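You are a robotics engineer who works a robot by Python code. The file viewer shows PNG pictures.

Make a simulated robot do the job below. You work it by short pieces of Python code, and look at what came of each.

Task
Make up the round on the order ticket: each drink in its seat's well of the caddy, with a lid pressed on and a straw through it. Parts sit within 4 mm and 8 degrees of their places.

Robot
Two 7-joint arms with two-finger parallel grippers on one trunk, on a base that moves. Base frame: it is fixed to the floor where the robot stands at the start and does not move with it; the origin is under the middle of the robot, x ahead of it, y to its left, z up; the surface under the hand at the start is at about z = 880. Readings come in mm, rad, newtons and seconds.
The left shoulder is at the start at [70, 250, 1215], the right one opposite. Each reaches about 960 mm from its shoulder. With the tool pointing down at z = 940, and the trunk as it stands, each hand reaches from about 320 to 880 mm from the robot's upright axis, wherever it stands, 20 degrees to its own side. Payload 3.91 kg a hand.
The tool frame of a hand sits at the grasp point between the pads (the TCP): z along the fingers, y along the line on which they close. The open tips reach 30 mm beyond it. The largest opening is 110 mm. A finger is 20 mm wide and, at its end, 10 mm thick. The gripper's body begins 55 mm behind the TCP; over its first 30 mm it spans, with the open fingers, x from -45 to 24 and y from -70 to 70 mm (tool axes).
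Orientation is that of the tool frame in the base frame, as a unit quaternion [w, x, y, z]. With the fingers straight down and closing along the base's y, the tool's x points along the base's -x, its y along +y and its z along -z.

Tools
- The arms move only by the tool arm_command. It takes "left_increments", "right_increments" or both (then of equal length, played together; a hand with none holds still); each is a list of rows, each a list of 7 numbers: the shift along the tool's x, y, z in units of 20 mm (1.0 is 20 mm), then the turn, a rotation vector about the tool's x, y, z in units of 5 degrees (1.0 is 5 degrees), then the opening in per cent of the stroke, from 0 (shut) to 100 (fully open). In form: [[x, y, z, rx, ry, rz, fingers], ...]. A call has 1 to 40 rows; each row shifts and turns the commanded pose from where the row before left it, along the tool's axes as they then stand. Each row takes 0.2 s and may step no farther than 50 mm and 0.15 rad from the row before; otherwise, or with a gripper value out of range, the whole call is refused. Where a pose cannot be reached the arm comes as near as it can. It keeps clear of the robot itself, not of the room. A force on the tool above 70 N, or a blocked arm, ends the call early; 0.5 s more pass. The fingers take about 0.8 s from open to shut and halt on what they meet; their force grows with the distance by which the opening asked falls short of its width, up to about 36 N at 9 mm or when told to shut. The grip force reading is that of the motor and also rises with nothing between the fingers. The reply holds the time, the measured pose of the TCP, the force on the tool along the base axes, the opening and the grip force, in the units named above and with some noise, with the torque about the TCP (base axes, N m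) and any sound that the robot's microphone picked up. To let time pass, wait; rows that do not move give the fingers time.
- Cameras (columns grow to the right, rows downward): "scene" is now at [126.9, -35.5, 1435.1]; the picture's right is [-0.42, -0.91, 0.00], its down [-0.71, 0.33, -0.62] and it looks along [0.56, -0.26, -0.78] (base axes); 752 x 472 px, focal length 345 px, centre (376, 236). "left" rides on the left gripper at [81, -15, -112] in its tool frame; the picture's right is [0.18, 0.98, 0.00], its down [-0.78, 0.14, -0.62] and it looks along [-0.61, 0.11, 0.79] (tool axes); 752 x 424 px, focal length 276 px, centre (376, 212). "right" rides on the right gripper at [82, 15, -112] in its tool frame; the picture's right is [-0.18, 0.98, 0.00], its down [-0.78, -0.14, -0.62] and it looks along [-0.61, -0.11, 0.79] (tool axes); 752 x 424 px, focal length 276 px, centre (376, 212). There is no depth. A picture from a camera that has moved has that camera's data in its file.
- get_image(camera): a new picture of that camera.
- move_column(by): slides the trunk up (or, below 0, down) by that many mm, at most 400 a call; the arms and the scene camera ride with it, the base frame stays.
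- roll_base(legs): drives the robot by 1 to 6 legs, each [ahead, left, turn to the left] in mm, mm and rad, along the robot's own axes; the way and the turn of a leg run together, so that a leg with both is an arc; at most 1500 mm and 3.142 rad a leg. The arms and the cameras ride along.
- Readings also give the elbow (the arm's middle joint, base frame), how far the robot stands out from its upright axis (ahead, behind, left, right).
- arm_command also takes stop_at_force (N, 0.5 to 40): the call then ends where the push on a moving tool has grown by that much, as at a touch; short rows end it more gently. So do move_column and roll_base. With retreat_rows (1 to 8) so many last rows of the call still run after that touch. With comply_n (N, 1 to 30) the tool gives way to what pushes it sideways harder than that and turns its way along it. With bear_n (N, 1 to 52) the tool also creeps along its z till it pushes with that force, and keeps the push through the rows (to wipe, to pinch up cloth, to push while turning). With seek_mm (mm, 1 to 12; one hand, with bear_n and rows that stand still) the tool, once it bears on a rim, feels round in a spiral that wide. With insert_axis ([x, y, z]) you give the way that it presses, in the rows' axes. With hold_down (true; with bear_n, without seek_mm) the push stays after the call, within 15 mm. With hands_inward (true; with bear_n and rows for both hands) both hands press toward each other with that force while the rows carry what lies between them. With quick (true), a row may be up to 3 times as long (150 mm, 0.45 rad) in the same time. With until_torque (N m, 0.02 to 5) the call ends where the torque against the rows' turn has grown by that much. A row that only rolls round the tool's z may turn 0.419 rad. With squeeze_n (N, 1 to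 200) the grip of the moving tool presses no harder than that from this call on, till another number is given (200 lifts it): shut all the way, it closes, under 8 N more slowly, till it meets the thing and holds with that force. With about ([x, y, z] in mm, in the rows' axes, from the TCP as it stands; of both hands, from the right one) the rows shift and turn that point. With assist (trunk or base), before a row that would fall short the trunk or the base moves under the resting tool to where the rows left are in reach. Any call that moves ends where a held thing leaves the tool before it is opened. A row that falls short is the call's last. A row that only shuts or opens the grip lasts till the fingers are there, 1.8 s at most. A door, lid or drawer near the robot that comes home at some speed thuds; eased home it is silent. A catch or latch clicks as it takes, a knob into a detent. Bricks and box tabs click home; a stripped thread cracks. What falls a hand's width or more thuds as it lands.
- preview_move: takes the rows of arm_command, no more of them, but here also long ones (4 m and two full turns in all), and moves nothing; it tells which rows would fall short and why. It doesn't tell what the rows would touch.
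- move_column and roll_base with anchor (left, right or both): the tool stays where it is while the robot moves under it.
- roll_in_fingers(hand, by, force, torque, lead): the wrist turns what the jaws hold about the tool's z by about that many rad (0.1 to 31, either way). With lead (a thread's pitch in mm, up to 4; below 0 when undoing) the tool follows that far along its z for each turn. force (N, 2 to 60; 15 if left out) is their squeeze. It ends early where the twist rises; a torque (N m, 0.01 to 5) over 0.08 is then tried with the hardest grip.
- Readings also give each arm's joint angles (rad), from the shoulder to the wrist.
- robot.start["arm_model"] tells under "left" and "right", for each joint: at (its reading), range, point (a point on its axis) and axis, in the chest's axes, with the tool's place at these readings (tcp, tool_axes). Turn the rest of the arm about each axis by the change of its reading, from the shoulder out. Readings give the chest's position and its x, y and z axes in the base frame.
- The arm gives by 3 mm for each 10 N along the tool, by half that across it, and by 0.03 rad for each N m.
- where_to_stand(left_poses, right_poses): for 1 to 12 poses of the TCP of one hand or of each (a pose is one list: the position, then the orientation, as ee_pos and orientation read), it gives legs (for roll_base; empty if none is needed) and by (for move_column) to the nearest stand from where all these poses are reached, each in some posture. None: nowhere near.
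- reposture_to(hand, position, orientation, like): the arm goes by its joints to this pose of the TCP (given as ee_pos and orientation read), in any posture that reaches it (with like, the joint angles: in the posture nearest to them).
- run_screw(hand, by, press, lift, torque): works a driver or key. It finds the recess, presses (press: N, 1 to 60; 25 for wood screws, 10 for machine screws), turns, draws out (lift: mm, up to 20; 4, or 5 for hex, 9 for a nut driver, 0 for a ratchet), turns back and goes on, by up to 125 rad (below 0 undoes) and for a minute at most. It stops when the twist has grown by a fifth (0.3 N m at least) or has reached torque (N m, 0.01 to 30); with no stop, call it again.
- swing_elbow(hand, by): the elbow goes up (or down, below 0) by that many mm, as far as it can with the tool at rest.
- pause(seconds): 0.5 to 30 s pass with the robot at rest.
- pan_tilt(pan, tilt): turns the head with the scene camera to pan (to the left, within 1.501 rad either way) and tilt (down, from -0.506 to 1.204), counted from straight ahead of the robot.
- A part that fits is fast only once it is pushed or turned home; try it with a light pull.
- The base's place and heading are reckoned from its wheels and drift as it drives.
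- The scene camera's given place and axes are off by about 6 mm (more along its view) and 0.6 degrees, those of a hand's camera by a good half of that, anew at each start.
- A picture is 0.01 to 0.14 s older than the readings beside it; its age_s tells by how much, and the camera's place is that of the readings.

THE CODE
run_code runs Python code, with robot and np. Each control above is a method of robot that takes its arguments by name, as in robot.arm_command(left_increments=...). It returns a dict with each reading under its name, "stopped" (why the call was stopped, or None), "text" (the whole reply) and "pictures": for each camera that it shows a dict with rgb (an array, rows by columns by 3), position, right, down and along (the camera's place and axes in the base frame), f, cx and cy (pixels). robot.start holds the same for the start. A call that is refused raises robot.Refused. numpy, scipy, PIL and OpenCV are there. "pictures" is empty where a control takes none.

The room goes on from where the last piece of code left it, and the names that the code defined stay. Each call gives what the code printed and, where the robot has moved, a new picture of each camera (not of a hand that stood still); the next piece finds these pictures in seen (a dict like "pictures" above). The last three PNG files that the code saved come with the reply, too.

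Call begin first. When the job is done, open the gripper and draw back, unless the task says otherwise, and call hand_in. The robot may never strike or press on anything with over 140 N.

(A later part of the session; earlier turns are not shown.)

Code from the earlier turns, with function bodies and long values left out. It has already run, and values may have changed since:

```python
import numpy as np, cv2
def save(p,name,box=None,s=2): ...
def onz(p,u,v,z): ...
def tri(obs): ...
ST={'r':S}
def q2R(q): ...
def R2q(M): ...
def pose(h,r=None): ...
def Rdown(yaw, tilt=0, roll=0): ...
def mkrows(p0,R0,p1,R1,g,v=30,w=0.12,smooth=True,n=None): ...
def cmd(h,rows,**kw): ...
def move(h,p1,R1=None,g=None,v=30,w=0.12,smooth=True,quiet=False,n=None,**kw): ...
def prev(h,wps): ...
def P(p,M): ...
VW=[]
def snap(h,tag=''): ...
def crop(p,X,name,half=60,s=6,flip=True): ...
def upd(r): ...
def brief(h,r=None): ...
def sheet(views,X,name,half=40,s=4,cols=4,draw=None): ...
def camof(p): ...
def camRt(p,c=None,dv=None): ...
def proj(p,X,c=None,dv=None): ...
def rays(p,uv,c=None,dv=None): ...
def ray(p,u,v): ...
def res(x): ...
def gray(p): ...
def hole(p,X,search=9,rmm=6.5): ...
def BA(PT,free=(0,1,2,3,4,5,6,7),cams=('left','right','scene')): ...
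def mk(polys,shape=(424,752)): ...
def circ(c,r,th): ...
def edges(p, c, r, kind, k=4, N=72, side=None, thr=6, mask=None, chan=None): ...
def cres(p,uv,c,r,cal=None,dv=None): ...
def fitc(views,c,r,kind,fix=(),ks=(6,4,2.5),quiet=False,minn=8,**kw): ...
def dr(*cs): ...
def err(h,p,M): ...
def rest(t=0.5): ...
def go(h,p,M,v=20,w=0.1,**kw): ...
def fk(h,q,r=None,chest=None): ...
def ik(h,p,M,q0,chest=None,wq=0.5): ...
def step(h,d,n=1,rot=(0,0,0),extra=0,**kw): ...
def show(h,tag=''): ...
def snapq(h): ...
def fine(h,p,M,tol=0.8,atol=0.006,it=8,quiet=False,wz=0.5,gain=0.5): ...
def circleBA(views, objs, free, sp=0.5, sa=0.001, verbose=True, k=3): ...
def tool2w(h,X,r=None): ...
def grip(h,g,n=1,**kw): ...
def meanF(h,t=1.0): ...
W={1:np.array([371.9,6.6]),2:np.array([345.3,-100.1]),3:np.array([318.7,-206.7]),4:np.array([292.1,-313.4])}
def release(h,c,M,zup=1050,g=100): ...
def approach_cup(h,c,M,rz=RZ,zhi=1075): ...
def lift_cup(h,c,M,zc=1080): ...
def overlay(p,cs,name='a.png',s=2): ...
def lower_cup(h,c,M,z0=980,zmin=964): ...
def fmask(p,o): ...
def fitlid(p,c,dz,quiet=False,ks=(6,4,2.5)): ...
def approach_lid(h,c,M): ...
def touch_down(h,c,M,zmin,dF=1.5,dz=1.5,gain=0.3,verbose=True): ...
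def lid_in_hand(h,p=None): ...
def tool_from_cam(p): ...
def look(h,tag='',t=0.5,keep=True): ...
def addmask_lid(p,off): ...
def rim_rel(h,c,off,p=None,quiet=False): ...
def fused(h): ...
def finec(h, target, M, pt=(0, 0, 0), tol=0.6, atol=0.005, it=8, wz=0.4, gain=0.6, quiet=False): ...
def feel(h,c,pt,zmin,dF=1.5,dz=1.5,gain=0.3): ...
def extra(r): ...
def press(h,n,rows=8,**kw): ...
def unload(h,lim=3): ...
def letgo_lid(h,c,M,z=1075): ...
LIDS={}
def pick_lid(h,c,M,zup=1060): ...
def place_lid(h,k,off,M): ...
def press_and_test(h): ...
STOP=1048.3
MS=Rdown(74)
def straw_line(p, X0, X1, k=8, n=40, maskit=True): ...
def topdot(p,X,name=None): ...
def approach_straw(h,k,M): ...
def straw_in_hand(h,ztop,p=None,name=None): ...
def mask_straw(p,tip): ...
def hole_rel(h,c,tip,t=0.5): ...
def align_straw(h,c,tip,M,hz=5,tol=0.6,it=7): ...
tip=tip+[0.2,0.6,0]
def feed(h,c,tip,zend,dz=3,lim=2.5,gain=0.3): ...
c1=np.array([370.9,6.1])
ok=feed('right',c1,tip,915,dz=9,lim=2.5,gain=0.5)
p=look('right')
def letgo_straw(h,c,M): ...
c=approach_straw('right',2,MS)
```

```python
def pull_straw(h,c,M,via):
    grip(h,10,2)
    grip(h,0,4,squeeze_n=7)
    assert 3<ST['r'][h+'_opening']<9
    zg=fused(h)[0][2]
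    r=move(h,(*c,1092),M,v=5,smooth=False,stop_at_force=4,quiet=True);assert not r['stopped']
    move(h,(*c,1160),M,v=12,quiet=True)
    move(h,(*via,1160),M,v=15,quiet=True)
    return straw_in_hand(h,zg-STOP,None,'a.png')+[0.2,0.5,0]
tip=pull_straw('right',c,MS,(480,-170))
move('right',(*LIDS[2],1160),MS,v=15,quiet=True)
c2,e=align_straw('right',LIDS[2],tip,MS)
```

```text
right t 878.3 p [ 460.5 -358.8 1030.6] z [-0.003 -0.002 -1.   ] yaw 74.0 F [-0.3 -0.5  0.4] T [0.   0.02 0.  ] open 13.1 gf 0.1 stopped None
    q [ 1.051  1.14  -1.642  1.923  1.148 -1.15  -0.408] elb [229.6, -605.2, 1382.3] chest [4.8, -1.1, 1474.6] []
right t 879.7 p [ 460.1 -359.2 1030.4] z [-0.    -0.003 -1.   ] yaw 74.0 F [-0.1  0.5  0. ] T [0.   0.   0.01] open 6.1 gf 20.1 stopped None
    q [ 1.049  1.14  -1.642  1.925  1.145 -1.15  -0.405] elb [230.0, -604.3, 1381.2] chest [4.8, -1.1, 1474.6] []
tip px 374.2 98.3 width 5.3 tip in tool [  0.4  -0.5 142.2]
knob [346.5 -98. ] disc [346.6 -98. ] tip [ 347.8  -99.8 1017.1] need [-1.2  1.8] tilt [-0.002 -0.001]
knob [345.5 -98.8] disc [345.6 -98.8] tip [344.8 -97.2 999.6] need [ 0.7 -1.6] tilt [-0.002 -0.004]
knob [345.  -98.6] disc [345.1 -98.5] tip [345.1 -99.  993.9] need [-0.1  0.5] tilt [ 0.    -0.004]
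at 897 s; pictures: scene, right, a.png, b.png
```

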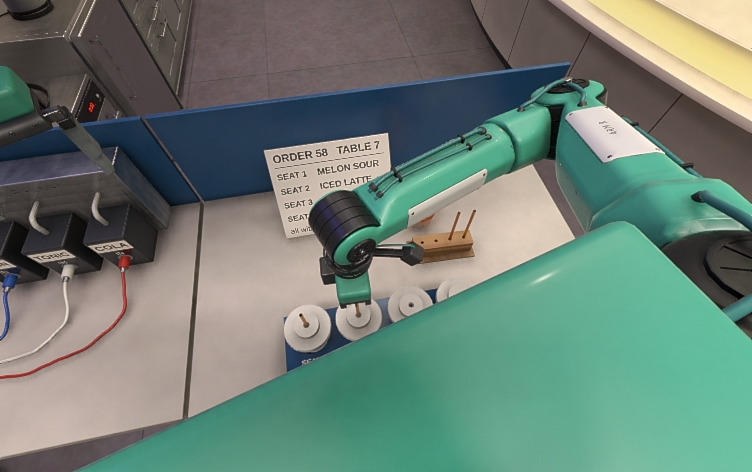

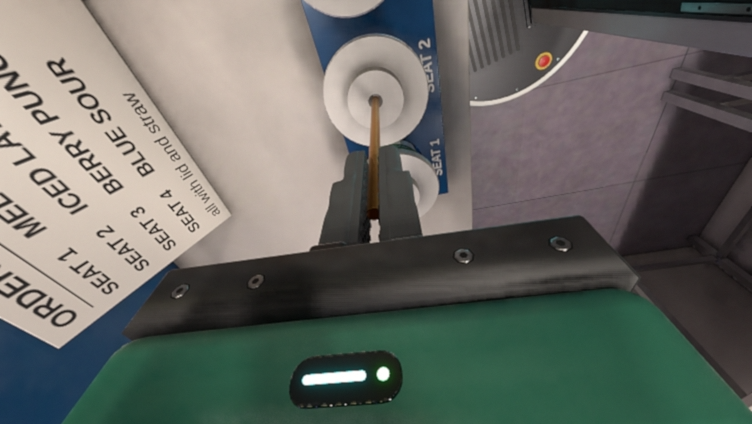

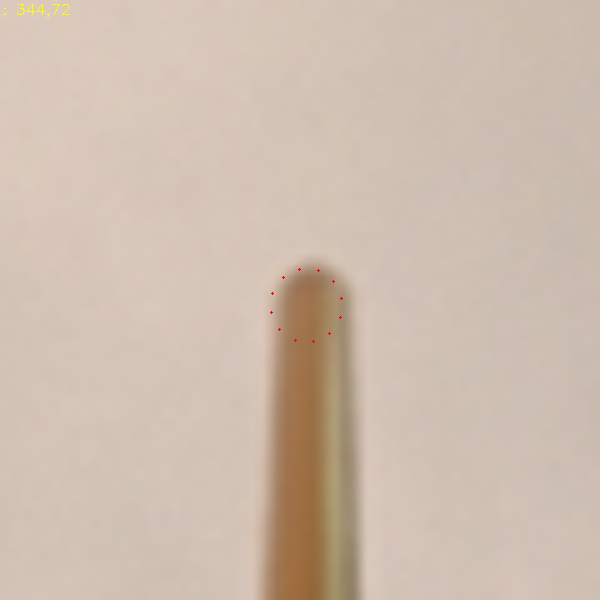

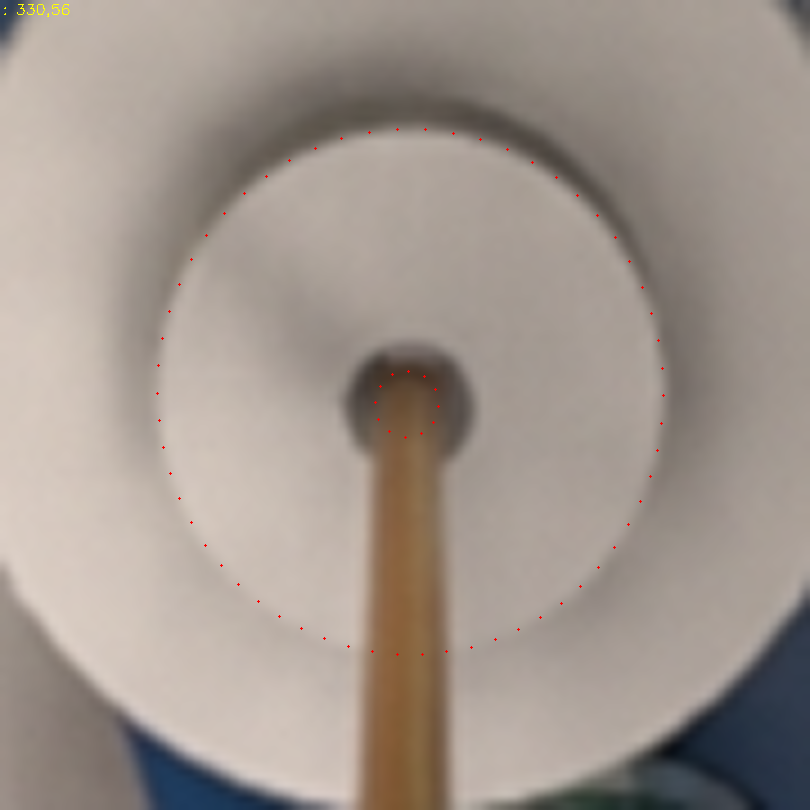

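```python
def insert_straw(h,c,tip,M):
    if not feed(h,c,tip,974): return False
    if not feed(h,c,tip,911,dz=9,gain=0.5): return False
    feed(h,c,tip,888,dz=2,lim=1.5)
    pe,Me=fused(h);z=(pe+Me@tip)[2];print('bottom at',z)
    if 890<z<897: letgo_straw(h,c,M);return True
    return False
c2=np.array([345.6,-98.6])
print(insert_straw('right',c2,tip,MS))
```

```text
tip z 992.1 off [ 0.8 -1. ] F [ 0.01 -0.05 -0.11] {}
tip z 990.0 off [ 1.7 -0.6] F [ 0.23  0.21 -0.27] {}
tip z 985.4 off [-1.1 -1.1] F [-0.08  0.   -0.01] {}
tip z 981.8 off [-1.1 -0.5] F [-0.06  0.24 -0.07] {}
tip z 980.0 off [-0.3  0.7] F [-0.55  0.13 -0.2 ] {}
tip z 977.8 off [0.1 0.1] F [ 0.1   0.01 -0.02] {}
tip z 973.1 off [ 0.7 -0.7] F [ 0.06  0.08 -0.03] {}
tip z 965.4 off [-0.2 -1.2] F [-0.02 -0.03 -0.13] {}
tip z 955.3 off [-0.  -0.7] F [ 0.05 -0.08 -0.14] {}
tip z 946.7 off [ 1.  -0.3] F [-0.16 -0.41 -0.34] {}
tip z 938.2 off [-0.6  1.9] F [-0.46 -0.47  0.46] {}
tip z 928.3 off [-1.4 -0.5] F [ 0.59 -0.27 -0.04] {}
tip z 920.7 off [ 0.6 -0.9] F [-0.21 -0.3  -0.06] {}
tip z 911.1 off [0.1 0.6] F [ 0.22 -0.07 -0.49] {}
tip z 901.9 off [0.9 1.8] F [-0.25 -0.31 -0.07] {}
tip z 899.8 off [-0.2 -0.1] F [-0.02 -0.11  0.37] {}
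tip z 897.8 off [ 0.7 -0.5] F [-0.2  -0.13  0.17] {}
tip z 895.2 off [0.8 0.6] F [ 0.2  -0.3  -0.27] {}
tip z 893.4 off [ 0.6 -0.7] F [-0.52  0.24  1.34] {}
bottom at 893.430637927833
right t 923.5 p [ 347.4  -97.7 1036.1] z [-0.003 -0.002 -1.   ] yaw 74.0 F [ 0.7 -0.3  0.6] T [-0.03  0.01  0.  ] open 28.9 gf 0.1 stopped None
    q [ 1.005  0.609 -1.758  2.162  0.892 -1.438  0.356] elb [354.3, -465.6, 1290.5] chest [5.2, 0.4, 1476.6] []
straw top [ 344.868  -99.452 1054.   ] off [-0.732 -0.852]
True
at 928 s; pictures: scene, right, b.png
```

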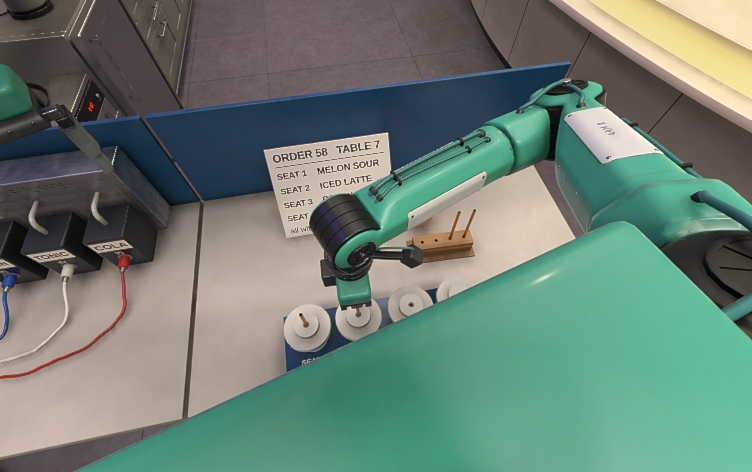

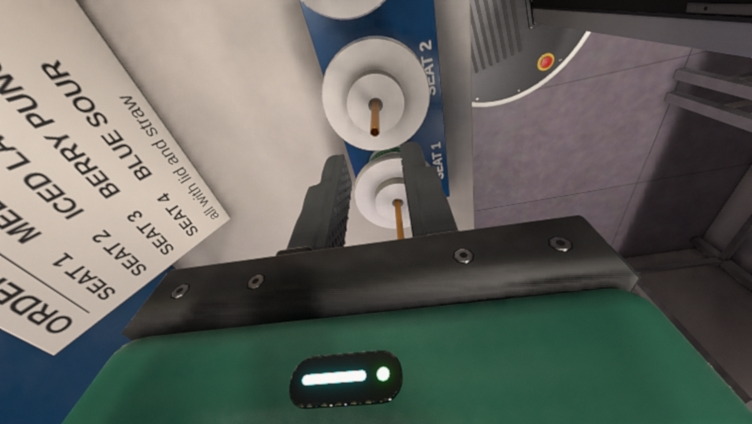

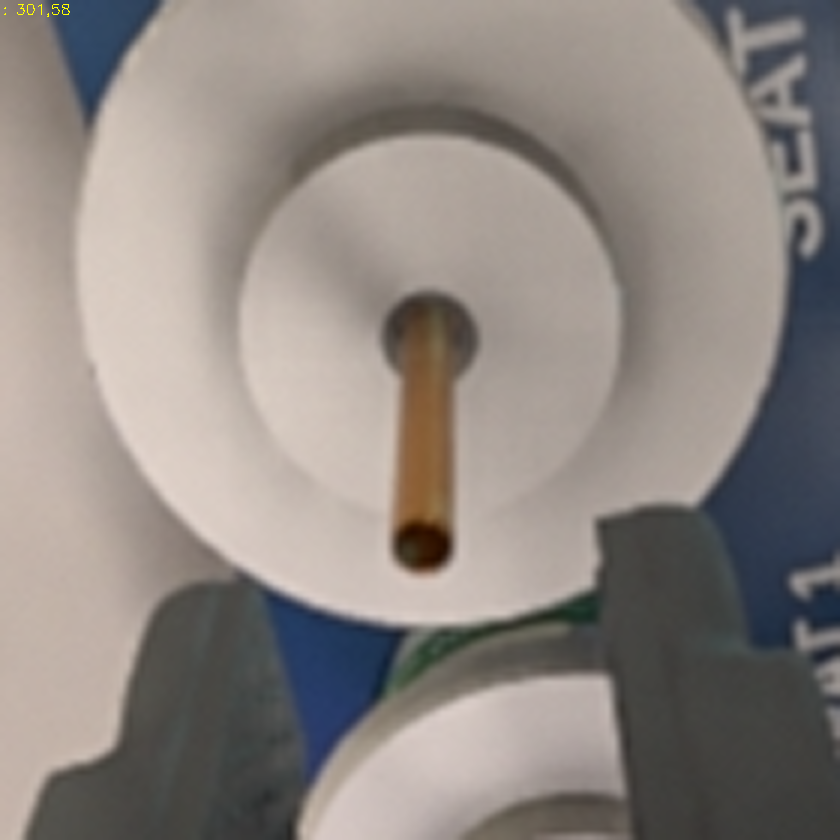

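```python
move('right',(440,-230,1170),MS,v=18)
p=look('right')
for (u,v) in [(596,172),(683,288),(700,330),(587,80),(490,130)]:
    print((u,v),onz(VW[29],u,v,0),onz(VW[29],u,v,200))
print(tri([(VW[29],597,181),(VW[32],594,173),(VW[36],578,195),(VW[9],607,182)]))
save(VW[36],'a.png',(440,0,752,424),3)
print(ST['r']['stands out'])
```

```text
right t 931.2 p [ 438.8 -233.1 1169.6] z [-0.    -0.003 -1.   ] yaw 74.0 F [-0.5  0.2  0.8] T [-0.01  0.01  0.  ] open 28.9 gf 0.1 stopped None
    q [ 1.248  0.988 -1.555  2.208  1.274 -1.475 -0.058] elb [294.5, -571.1, 1402.6] chest [6.4, -0.3, 1476.5] []
(596, 172) [-627.161  637.865    0.   ] [-454.439  512.571  200.   ]
(683, 288) [-1567.423  1585.796     0.   ] [-1230.91   1295.375   200.   ]
(700, 330) [-2017.931  2145.791     0.   ] [-1602.94  1757.82   200.  ]
(587, 80) [-426.895  221.002    0.   ] [-289.06   168.326  200.   ]
(490, 130) [-90.942 394.588   0.   ] [-11.629 311.673 200.   ]
(array([-559.634,  626.821,  102.582]), [array([-1.1,  1.3]), array([-0.5,  3.3]), array([-1. , -0.4]), array([ 2.6, -4. ])])
[571.0, 290.0, 603.0, 642.0]
at 932 s; pictures: scene, right, a.png
```

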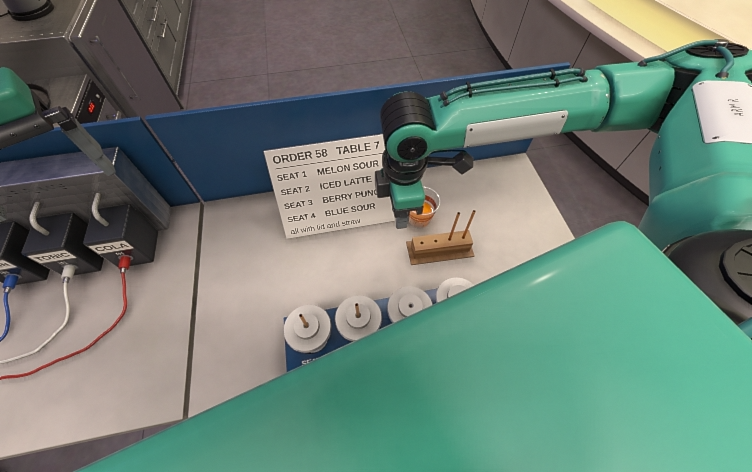

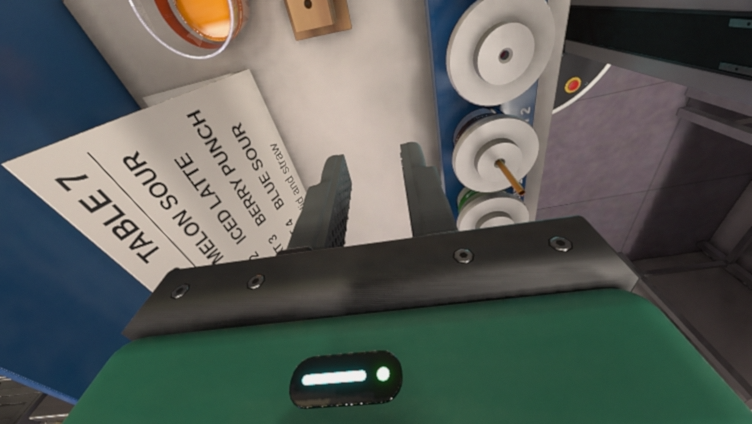

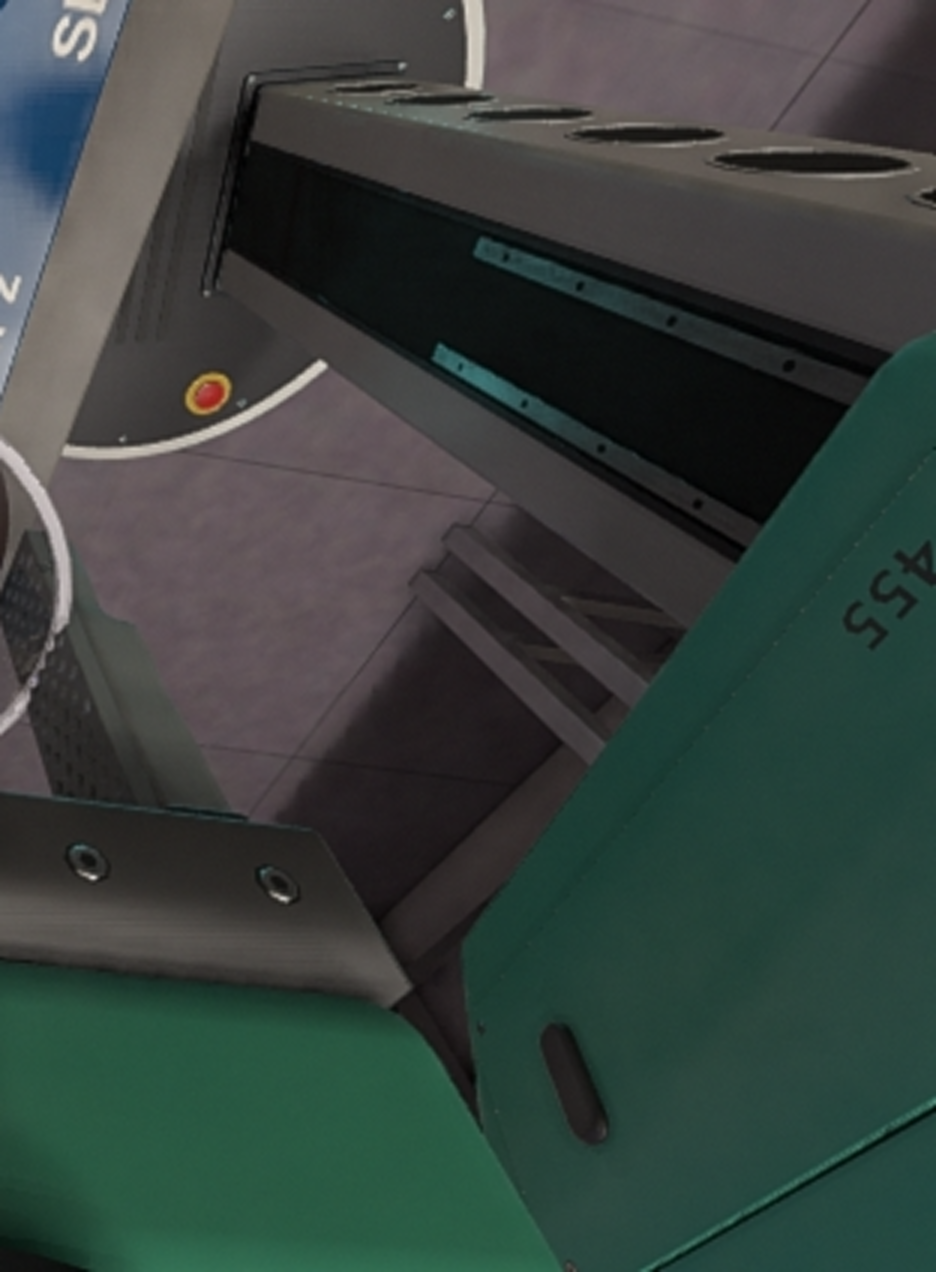

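```python
r=upd(robot.roll_base(legs=[[-80,0,0]]));brief('right');print(r['robot x, y, heading'])
NL={}
move('right',(*LIDS[3],1130),MS,v=15)
p=look('right');NL[3],a,b=fitlid(p,LIDS[3],978,ks=(12,8,5,2.5))
prev('right',[((*LIDS[4],1165),MS),((*LIDS[4],1030),MS)])
move('right',(*LIDS[4],1130),MS,v=15)
p=look('right');NL[4],a,b=fitlid(p,LIDS[4]+NL[3]-LIDS[3],978,ks=(8,5,2.5))
print(NL[3]-LIDS[3],NL[4]-LIDS[4])
```

```text
right t 933.4 p [ 359.3 -233.7 1171.2] z [ 0.001 -0.002 -1.   ] yaw 74.0 F [ 0.   0.7 -0.2] T [0.   0.   0.01] open 28.9 gf 0.0 stopped None
    q [ 1.248  0.99  -1.553  2.204  1.276 -1.471 -0.063] elb [215.0, -575.2, 1401.1] chest [-75.9, -0.3, 1478.6] []
[-82.0, 2.0, -0.002]
right t 935.1 p [ 318.1 -207.9 1128.4] z [ 0.001 -0.002 -1.   ] yaw 74.0 F [-0.1  0.  -0.5] T [-0.01 -0.01 -0.01] open 28.9 gf 0.0 stopped None
    q [ 1.15   0.942 -1.611  2.271  1.129 -1.443  0.07 ] elb [218.0, -559.6, 1375.6] chest [-75.1, -0.1, 1477.7] []
[ 319.8 -208.3  978.    48.1] n 64 views 1 med res 0.18
[ 319.7 -208.3  990.    25. ] n 72 views 1 med res 0.05
every row is in reach
right t 938.0 p [ 293.  -311.3 1131.2] z [ 0.002  0.001 -1.   ] yaw 74.0 F [-0.2 -0.7  0.4] T [-0.01  0.02  0.01] open 28.9 gf 0.1 stopped None
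    q [ 1.119  1.265 -1.6    2.328  1.145 -1.333 -0.175] elb [118.3, -624.7, 1417.5] chest [-74.7, -0.3, 1478.8] []
[ 292.9 -314.   978.    48.1] n 67 views 1 med res 0.68
[ 293.6 -312.6  990.    25. ] n 72 views 1 med res 0.05
[ 1.486 -0.935] [-0.723 -0.055]
at 939 s; pictures: scene, right, left
```

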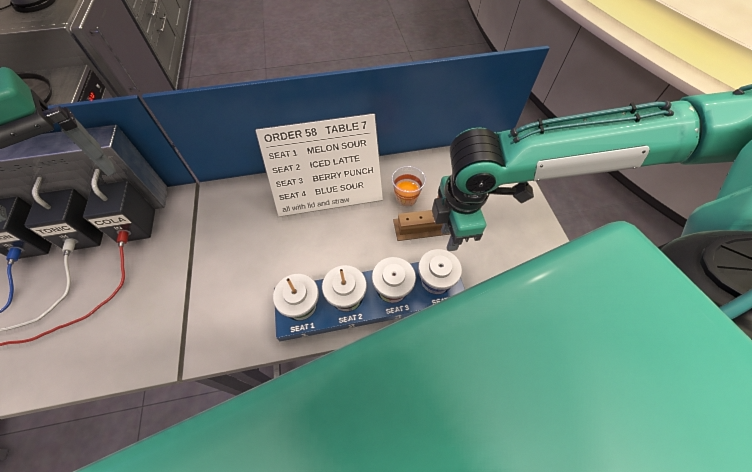

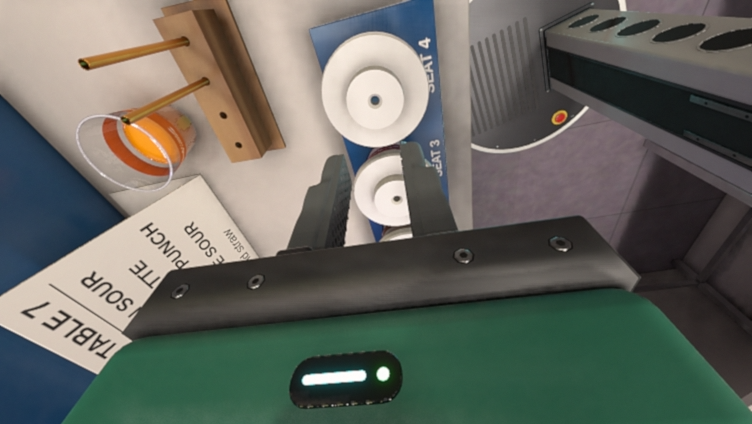

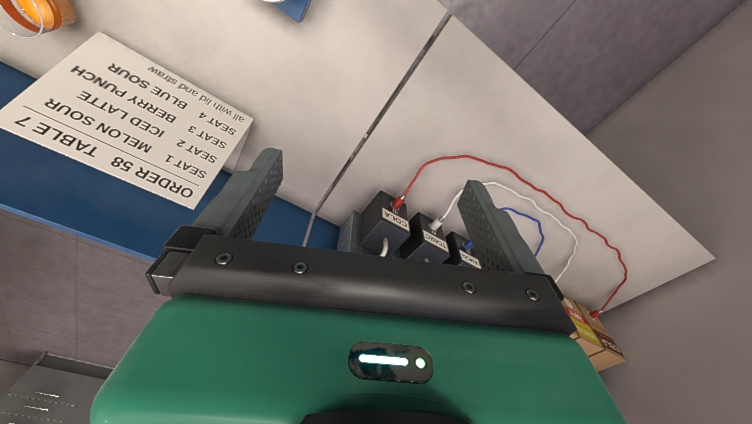

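```python
LIDS[3]=NL[3];LIDS[4]=b[:2].copy()
c=approach_straw('right',3,MS)
tip=pull_straw('right',c,MS,(480,-220))
move('right',(*LIDS[3],1160),MS,v=15,quiet=True)
c3,e=align_straw('right',LIDS[3],tip,MS)
```

```text
finec 1 err [ 0.8  0.4 -0.4] [-0.002  0.002 -0.   ]
top seen [ 448.644 -394.901 1048.3  ] map [ 449.464 -393.923]
finec 6 err [ 0.7 -0.2 -0.6] [-0.005  0.005 -0.001]
right t 951.1 p [ 449.6 -393.9 1030.7] z [ 0.005  0.004 -1.   ] yaw 74.1 F [ 0.4  0.  -0.3] T [ 0.02 -0.01 -0.01] open 28.9 gf 0.0 stopped None
    q [ 1.108  1.082 -1.634  1.703  1.269 -1.131 -0.597] elb [172.7, -592.0, 1382.3] chest [-74.7, -1.7, 1475.6] []
right t 952.4 p [ 449.1 -393.9 1030.9] z [-0.003  0.01  -1.   ] yaw 74.1 F [-0.7  0.6 -0.4] T [-0.01  0.02  0.05] open 11.3 gf 0.1 stopped None
    q [ 1.108  1.082 -1.632  1.7    1.278 -1.134 -0.604] elb [172.7, -592.0, 1382.3] chest [-74.6, -1.6, 1475.6] []
right t 953.8 p [ 450.  -394.2 1030.8] z [-0.003  0.01  -1.   ] yaw 74.1 F [ 0.2  1.1 -0.2] T [-0.04 -0.04  0.01] open 6.0 gf 13.1 stopped None
    q [ 1.108  1.08  -1.63   1.698  1.279 -1.134 -0.606] elb [174.0, -591.0, 1382.5] chest [-74.5, -1.6, 1475.6] []
tip px 374.7 97.6 width 5.9 tip in tool [  0.8  -0.1 142.8]
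knob [ 319.5 -208.4] disc [ 319.5 -208.4] tip [ 319.1 -208.9 1018.6] need [0.4 0.5] tilt [ 0.001 -0.003]
knob [ 319.1 -208.6] disc [ 319.2 -208.5] tip [ 319.5 -209.2  994.9] need [-0.3  0.6] tilt [ 0.001 -0.002]
knob [ 319.2 -208.6] disc [ 319.2 -208.5] tip [ 319.8 -208.9  995.2] need [-0.7  0.3] tilt [ 0.002 -0.002]
knob [ 319.1 -208.4] disc [ 319.1 -208.3] tip [ 319.  -208.   994.8] need [ 0.1 -0.3] tilt [ 0.001 -0.001]
at 972 s; pictures: scene, right, a.png, b.png
```

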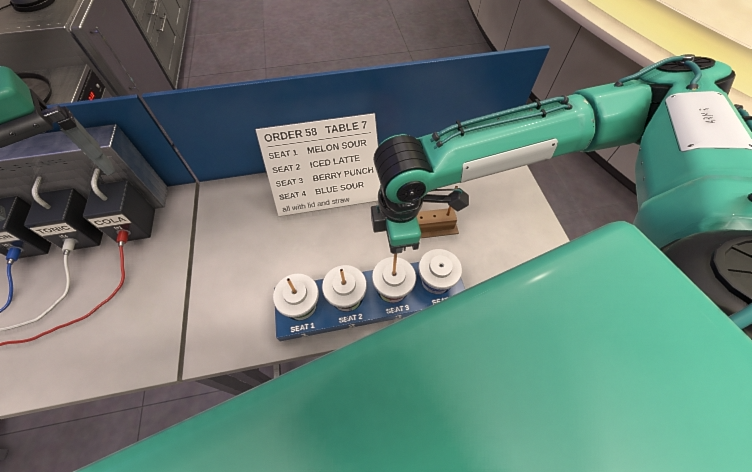

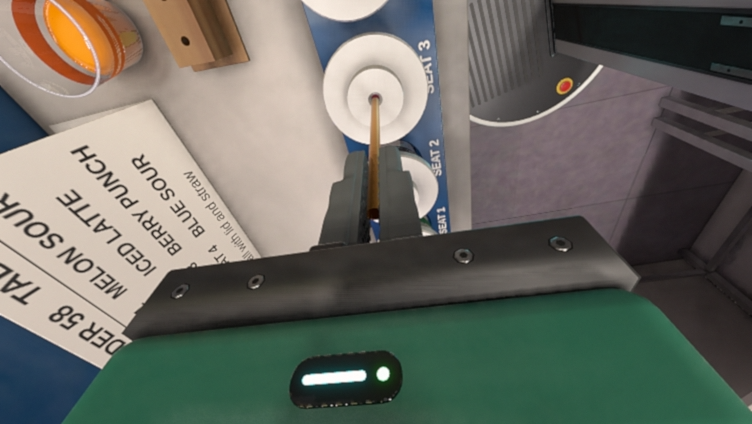

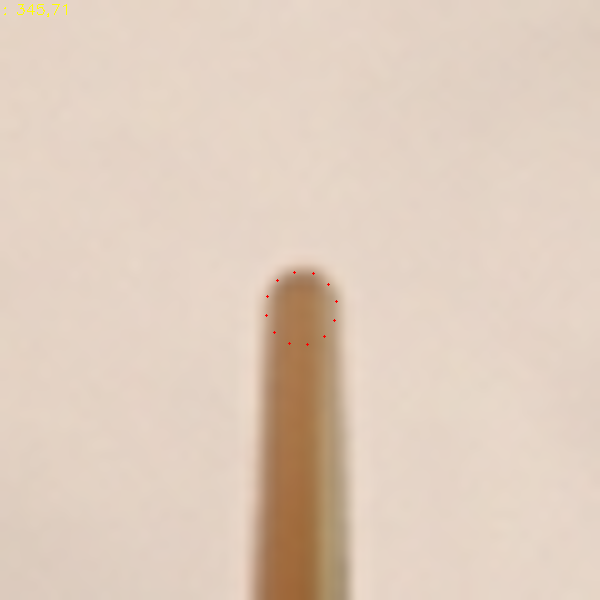

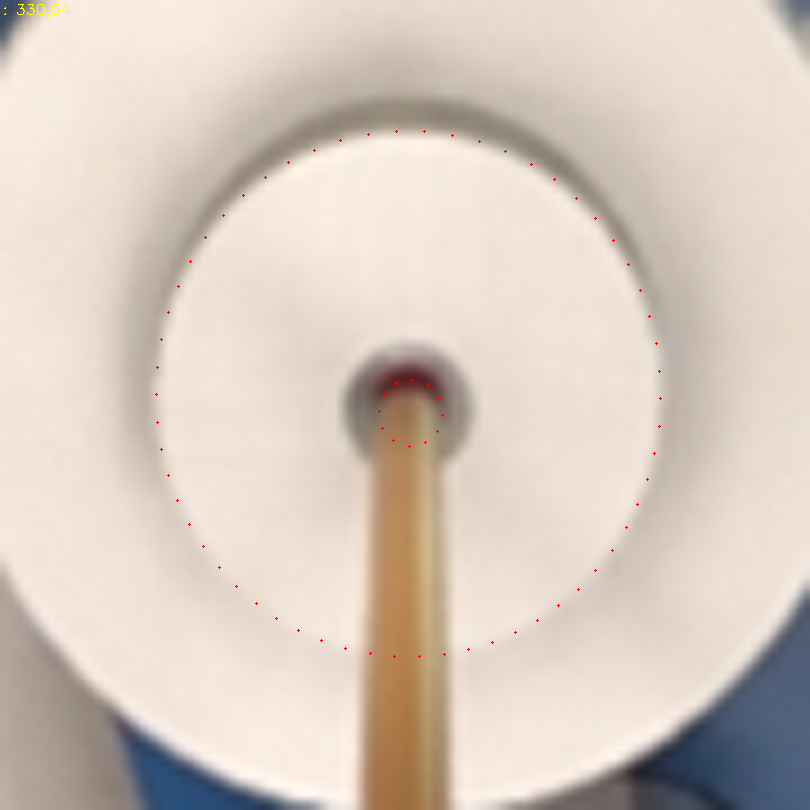

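```python
c3=np.array([319.2,-208.5])
print(insert_straw('right',c3,tip,MS))
```

```text
tip z 993.2 off [-1.5  0.2] F [-0.43 -0.05  0.29] {}
tip z 991.2 off [-0.6  0.6] F [ 0.12  0.12 -0.36] {}
tip z 989.0 off [ 0.7 -0.2] F [-0.15 -0.02 -0.04] {}
tip z 983.9 off [-0.3 -0.3] F [-0.4   0.25  0.11] {}
tip z 981.7 off [-0.9 -0.1] F [-0.17 -0.06  0.04] {}
tip z 979.0 off [0.1 0.2] F [ 0.15  0.09 -0.11] {}
tip z 976.4 off [-0.7  0.4] F [0.09 0.06 0.06] {}
tip z 972.0 off [-0.9  0.3] F [0.48 0.01 0.12] {}
tip z 962.8 off [ 0.7 -0.4] F [-0.31 -0.02 -0.23] {}
tip z 955.9 off [-0.4  0.2] F [ 0.23  0.21 -0.65] {}
tip z 946.9 off [-0.6 -1.3] F [-0.08  0.11  0.07] {}
tip z 937.9 off [-0.9  0.2] F [0.28 0.29 0.15] {}
tip z 927.6 off [ 0.9 -0.8] F [-0.69  0.35 -0.34] {}
tip z 919.5 off [1.9 1.1] F [-0.36 -0.47 -0.3 ] {}
tip z 910.8 off [-0.7  0.3] F [-0.03 -0.11 -0.05] {}
tip z 908.2 off [-0.7 -0.6] F [ 0.14  0.04 -0.27] {}
tip z 906.8 off [0.2 0.2] F [-0.23 -0.08 -0.3 ] {}
tip z 905.2 off [0.3 0.3] F [ 0.14 -0.35  0.2 ] {}
tip z 902.5 off [-0.5 -0.9] F [ 0.14 -0.12 -0.29] {}
tip z 900.4 off [-0.1  0.3] F [0.31 0.16 0.12] {}
tip z 898.0 off [0.2 0.1] F [ 0.18 -0.2  -0.29] {}
tip z 896.7 off [ 1.1 -0.9] F [-0.11 -0.19  0.31] {}
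tip z 895.2 off [-0. -0.] F [-0.31 -0.91 -0.24] {}
tip z 894.9 off [ 0.2 -0.3] F [-1.74 -1.01  7.63] {}
bottom at 894.8595089452931
right t 1004.1 p [ 320.6 -207.5 1035.9] z [-0.002 -0.001 -1.   ] yaw 73.7 F [ 0.1 -0.3 -0.5] T [0.   0.03 0.  ] open 28.2 gf 0.1 stopped None
    q [ 1.037  0.887 -1.714  2.122  0.969 -1.3    0.059] elb [221.8, -546.9, 1340.8] chest [-73.7, 0.7, 1475.2] []
straw top [ 318.396 -207.895 1054.   ] off [-0.804  0.605]
True
at 1009 s; pictures: scene, right, b.png
```

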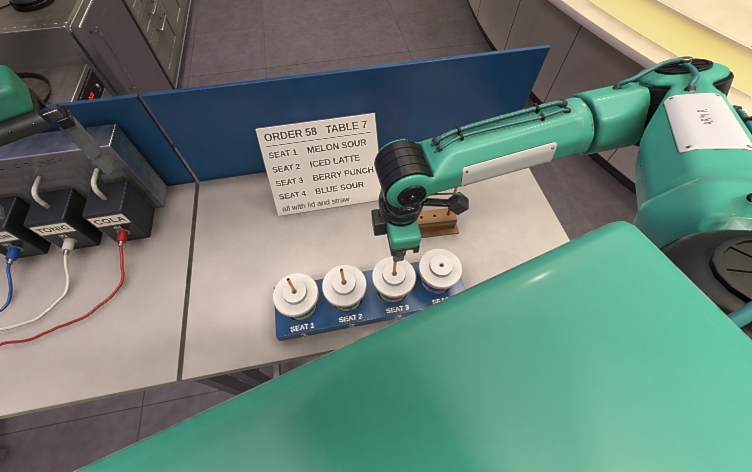

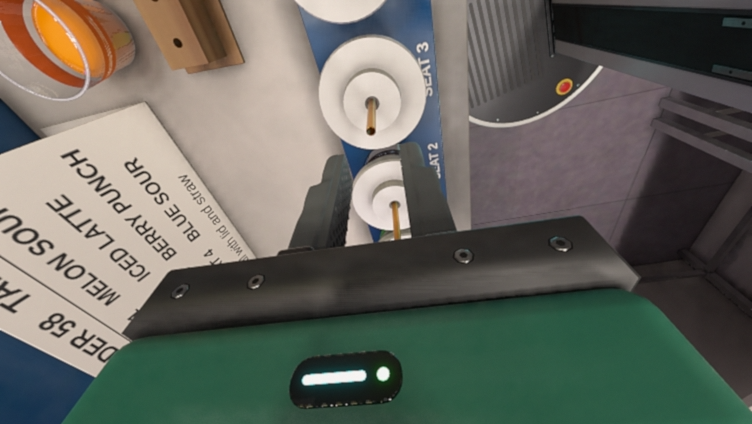

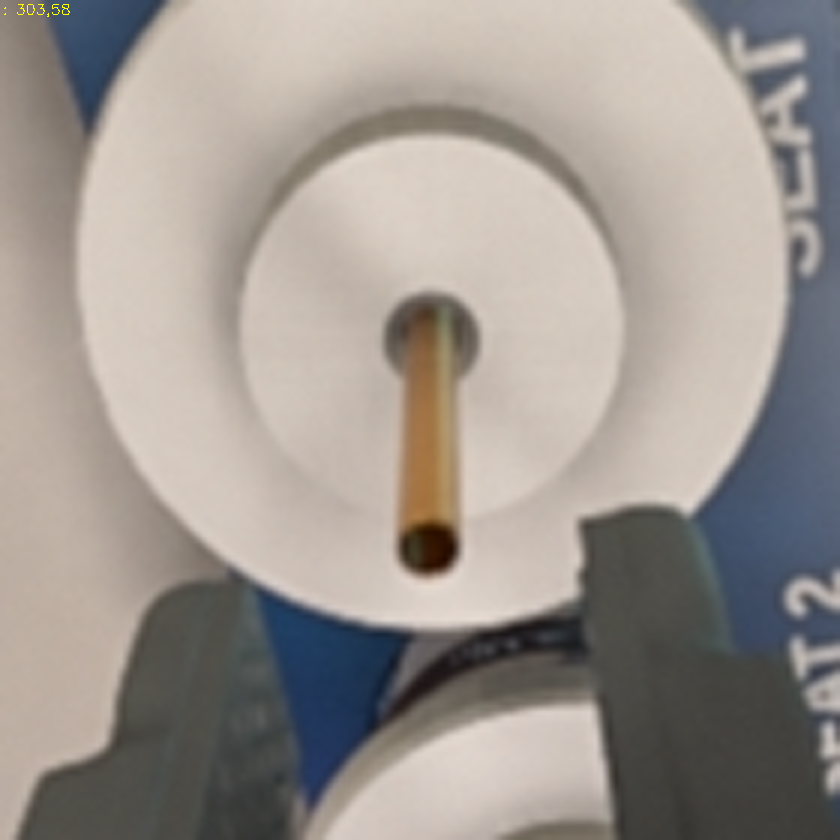

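```python
c=approach_straw('right',4,MS)
tip=pull_straw('right',c,MS,(340,-450))
move('right',(*LIDS[4],1160),MS,v=15,quiet=True)
c4,e=align_straw('right',LIDS[4],tip,MS)
```

```text
finec 4 err [ 0.7  0.6 -0.9] [0.001 0.002 0.002]
top seen [ 437.125 -429.043 1048.3  ] map [ 438.51  -428.049]
finec 4 err [ 0.1 -0.4  0.6] [-0.001 -0.001  0.   ]
right t 1023.0 p [ 438.6 -427.8 1030. ] z [-0.001  0.002 -1.   ] yaw 74.0 F [-0.2  0.3 -0.5] T [-0.01 -0.02 -0.02] open 28.2 gf 0.1 stopped None
    q [ 1.091  1.138 -1.627  1.693  1.288 -1.114 -0.663] elb [154.4, -604.5, 1391.1] chest [-74.6, -1.5, 1478.9] []
right t 1024.4 p [ 438.  -429.9 1030.9] z [ 0.002  0.001 -1.   ] yaw 74.0 F [ 0.2 -0.3  1. ] T [-0.04  0.02  0.02] open 13.0 gf 0.1 stopped None
    q [ 1.089  1.14  -1.627  1.693  1.286 -1.11  -0.663] elb [154.4, -604.5, 1391.1] chest [-74.5, -1.4, 1478.9] []
right t 1026.2 p [ 437.9 -427.2 1030.8] z [ 0.002  0.001 -1.   ] yaw 74.0 F [-0.3  0.7  0. ] T [ 0.01  0.   -0.04] open 6.3 gf 9.0 stopped None
    q [ 1.089  1.14  -1.625  1.693  1.286 -1.112 -0.663] elb [154.4, -604.5, 1391.1] chest [-74.6, -1.4, 1478.9] []
tip px 374.6 97.6 width 6.0 tip in tool [  1.   -0.1 142.1]
knob [ 293.4 -313.7] disc [ 292.7 -315.1] tip [ 293.3 -313.9 1016.7] need [0.1 0.1] tilt [0.003 0.   ]
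knob [ 293.8 -312.7] disc [ 293.  -314.4] tip [ 293.6 -312.3 1000. ] need [ 0.3 -0.5] tilt [0.002 0.   ]
knob [ 293.3 -313.2] disc [ 292.5 -314.9] tip [ 292.9 -313.7  995.5] need [0.4 0.5] tilt [0.002 0.003]
knob [ 293.9 -312.6] disc [ 292.9 -314.4] tip [ 293.3 -314.3  995.1] need [0.5 1.7] tilt [0.001 0.003]
knob [ 292.4 -314.2] disc [ 291.6 -315.7] tip [ 292.1 -313.6  994.8] need [ 0.3 -0.6] tilt [0.002 0.002]
knob [ 292.4 -314.2] disc [ 291.6 -315.8] tip [ 292.4 -313.7  994.9] need [ 0.  -0.5] tilt [0.002 0.002]
at 1044 s; pictures: scene, right, a.png, b.png
```

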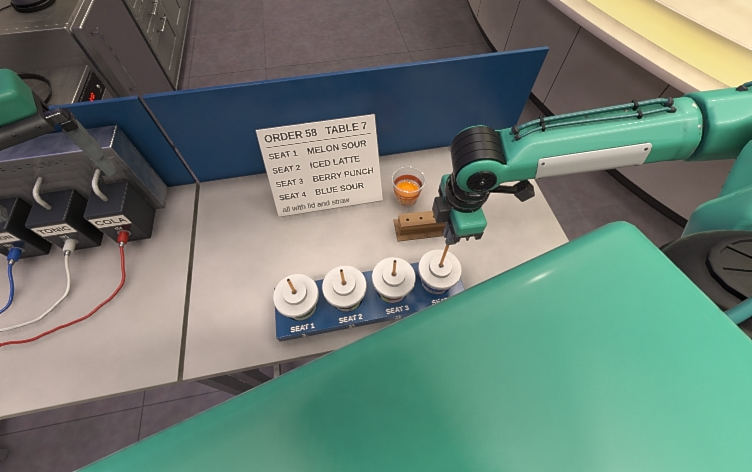

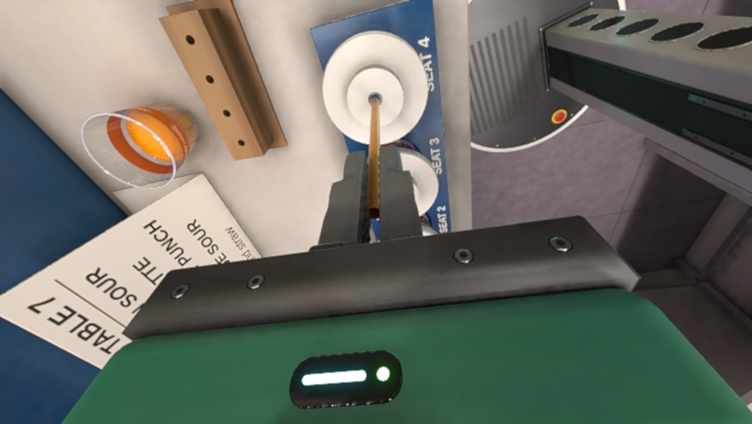

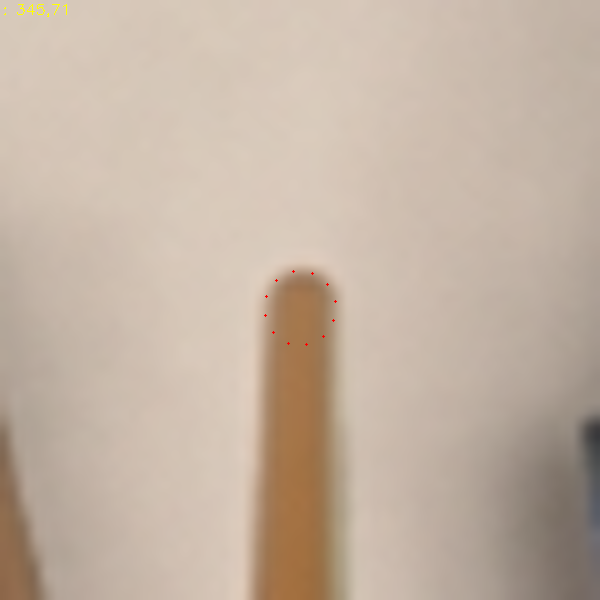

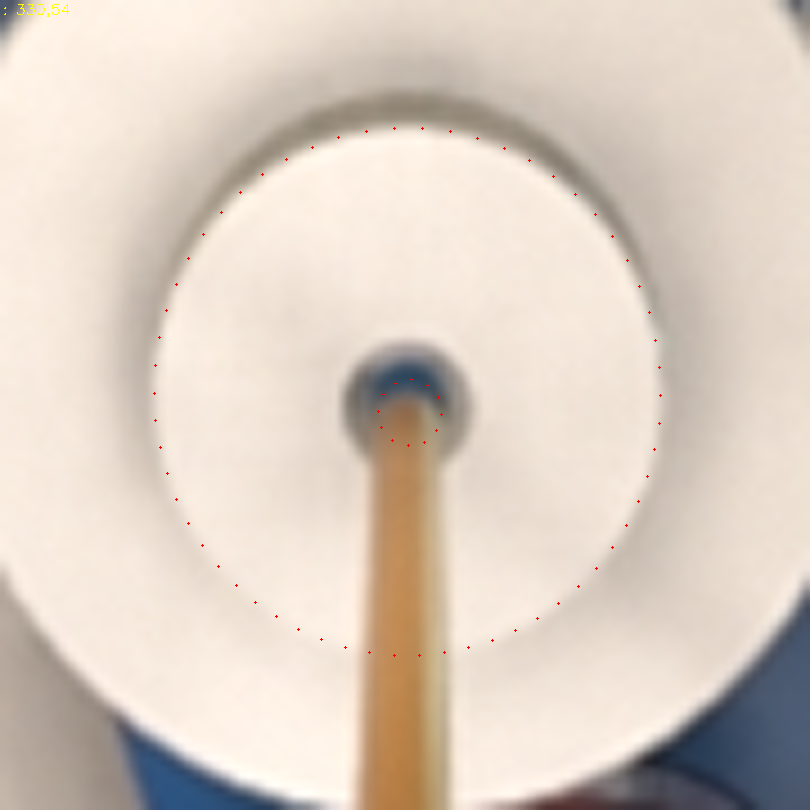

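```python
c4=np.array([293.1,-313.5])
print(insert_straw('right',c4,tip,MS))
```

```text
tip z 991.8 off [0.2 0.2] F [ 0.17  0.21 -0.19] {}
tip z 989.0 off [0.9 1.1] F [-0.2  -0.28  0.58] {}
tip z 986.6 off [ 0.4 -0.2] F [-0.1   0.08 -0.25] {}
tip z 982.4 off [0.2 0.2] F [-0.27 -0.22 -0.47] {}
tip z 980.2 off [-0.9  0.7] F [-0.23  0.01  0.02] {}
tip z 977.3 off [-0.3 -0. ] F [ 0.33  0.08 -0.01] {}
tip z 973.8 off [-0.5  0.5] F [-0.21 -0.01 -0.34] {}
tip z 965.4 off [0.4 0.3] F [-0.07 -0.4  -0.24] {}
tip z 955.8 off [0.5 1.4] F [-0.24 -0.23 -0.23] {}
tip z 947.3 off [-1.  -0.9] F [-0.07  0.   -0.29] {}
tip z 938.1 off [1.  0.7] F [-0.19 -0.35 -0.22] {}
tip z 930.6 off [-0.7 -1.6] F [-0.43  0.58 -0.51] {}
tip z 920.6 off [0.1 0.5] F [ 0.4   0.04 -0.04] {}
tip z 911.5 off [-0.8 -0.2] F [0.1  0.33 0.02] {}
tip z 902.9 off [0.6 0.5] F [ 0.   -0.27  0.33] {}
tip z 900.3 off [0.9 0.4] F [-0.62 -0.02  0.16] {}
tip z 898.0 off [-0.5  0.2] F [-0.07 -0.2  -0.53] {}
tip z 895.5 off [ 0.9 -0.4] F [-0.29  0.03 -0.45] {}
tip z 895.2 off [0.4 0.1] F [ 0.31 -0.47 -0.03] {}
tip z 894.7 off [ 0.1 -0.5] F [-0.35 -0.71  4.63] {}
bottom at 894.6742124180566
right t 1071.4 p [ 293.1 -312.1 1036.4] z [ 0.003 -0.    -1.   ] yaw 74.0 F [ 0.1 -0.2 -0.3] T [-0.02 -0.02 -0.03] open 28.1 gf 0.1 stopped None
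    q [ 1.011  1.171 -1.735  2.171  0.96  -1.162 -0.14 ] elb [139.0, -611.5, 1382.8] chest [-74.3, -0.9, 1480.3] []
straw top [ 292.878 -314.435 1054.   ] off [-0.222 -0.935]
True
at 1076 s; pictures: scene, right, b.png
```

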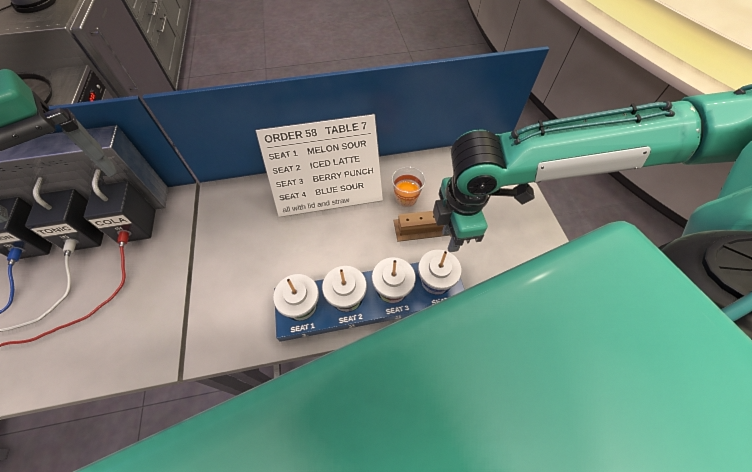

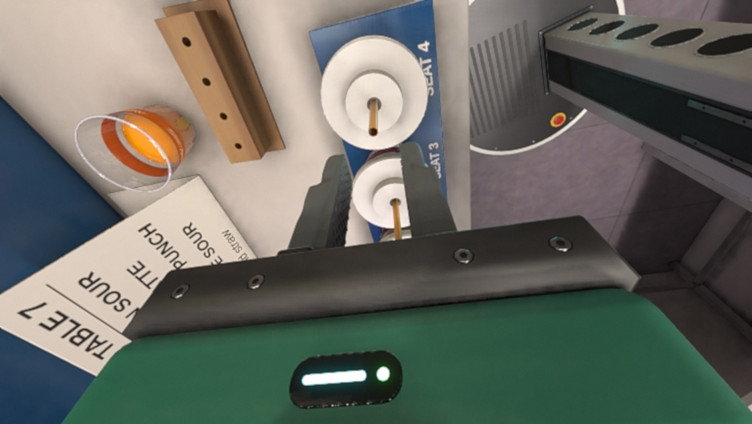

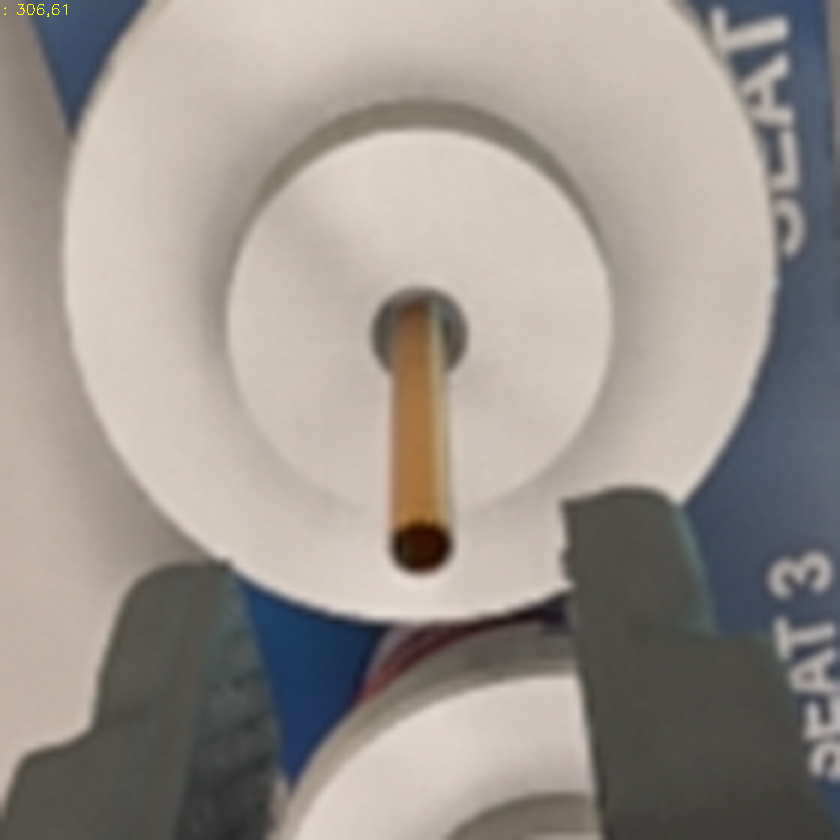

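```python
wps=[((440,-260,1150),Rdown(120)),((470,-190,1120),Rdown(166,0)),((490,-195,1090),Rdown(166,10))]
prev('right',wps)
n0=len(VW)
move('right',(293,-313,1160),MS,v=15,g=100,quiet=True,squeeze_n=200)
for p_,M_ in wps:
    move('right',p_,M_,v=15,w=0.1);p=look('right')
save(p,'a.png',None,2)
for k in W:
    x,_=fitc(VW[n0:],(*LIDS[k],990),25,'in',fix=(3,),ks=(4,2.5),thr=3,quiet=True);print(k,'knob',np.round(x[:3],1),'off well',np.round(x[:2]-W[k],1))
```

```text
every row is in reach
right t 1080.3 p [ 438.  -258.6 1150.7] z [ 0.003 -0.002 -1.   ] yaw 119.9 F [0.8 0.  0.4] T [-0.01 -0.04  0.03] open 109.9 gf 0.0 stopped None
    q [ 1.307  0.942 -1.613  1.958  1.321 -1.395 -1.051] elb [234.0, -562.8, 1414.5] chest [-73.6, -0.7, 1477.8] []
right t 1083.9 p [ 470.5 -191.1 1118.3] z [-0.003  0.004 -1.   ] yaw 166.1 F [-0.1  0.5 -0.6] T [ 0.   -0.03 -0.02] open 109.9 gf 0.1 stopped None
    q [ 1.312  0.742 -1.676  1.812  1.314 -1.346 -1.791] elb [289.0, -505.1, 1398.2] chest [-73.6, -0.5, 1477.9] []
right t 1085.5 p [ 490.8 -195.4 1091.8] z [-0.172  0.039 -0.984] yaw 166.0 F [-0.1  0.1  0.1] T [ 0.03 -0.01 -0.01] open 109.9 gf 0.0 stopped None
    q [ 1.269  0.677 -1.653  1.604  1.485 -1.375 -1.967] elb [300.7, -484.7, 1379.1] chest [-73.1, -0.3, 1477.9] []
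no edges
1 knob [371.3   5.3 990. ] off well [-0.6 -1.3]
2 knob [346.  -99.6 990.1] off well [0.7 0.5]
3 knob [ 319.  -208.3  990.3] off well [ 0.3 -1.6]
4 knob [ 293.1 -313.4  990.5] off well [ 1. -0.]
at 1086 s; pictures: scene, right, a.png
```

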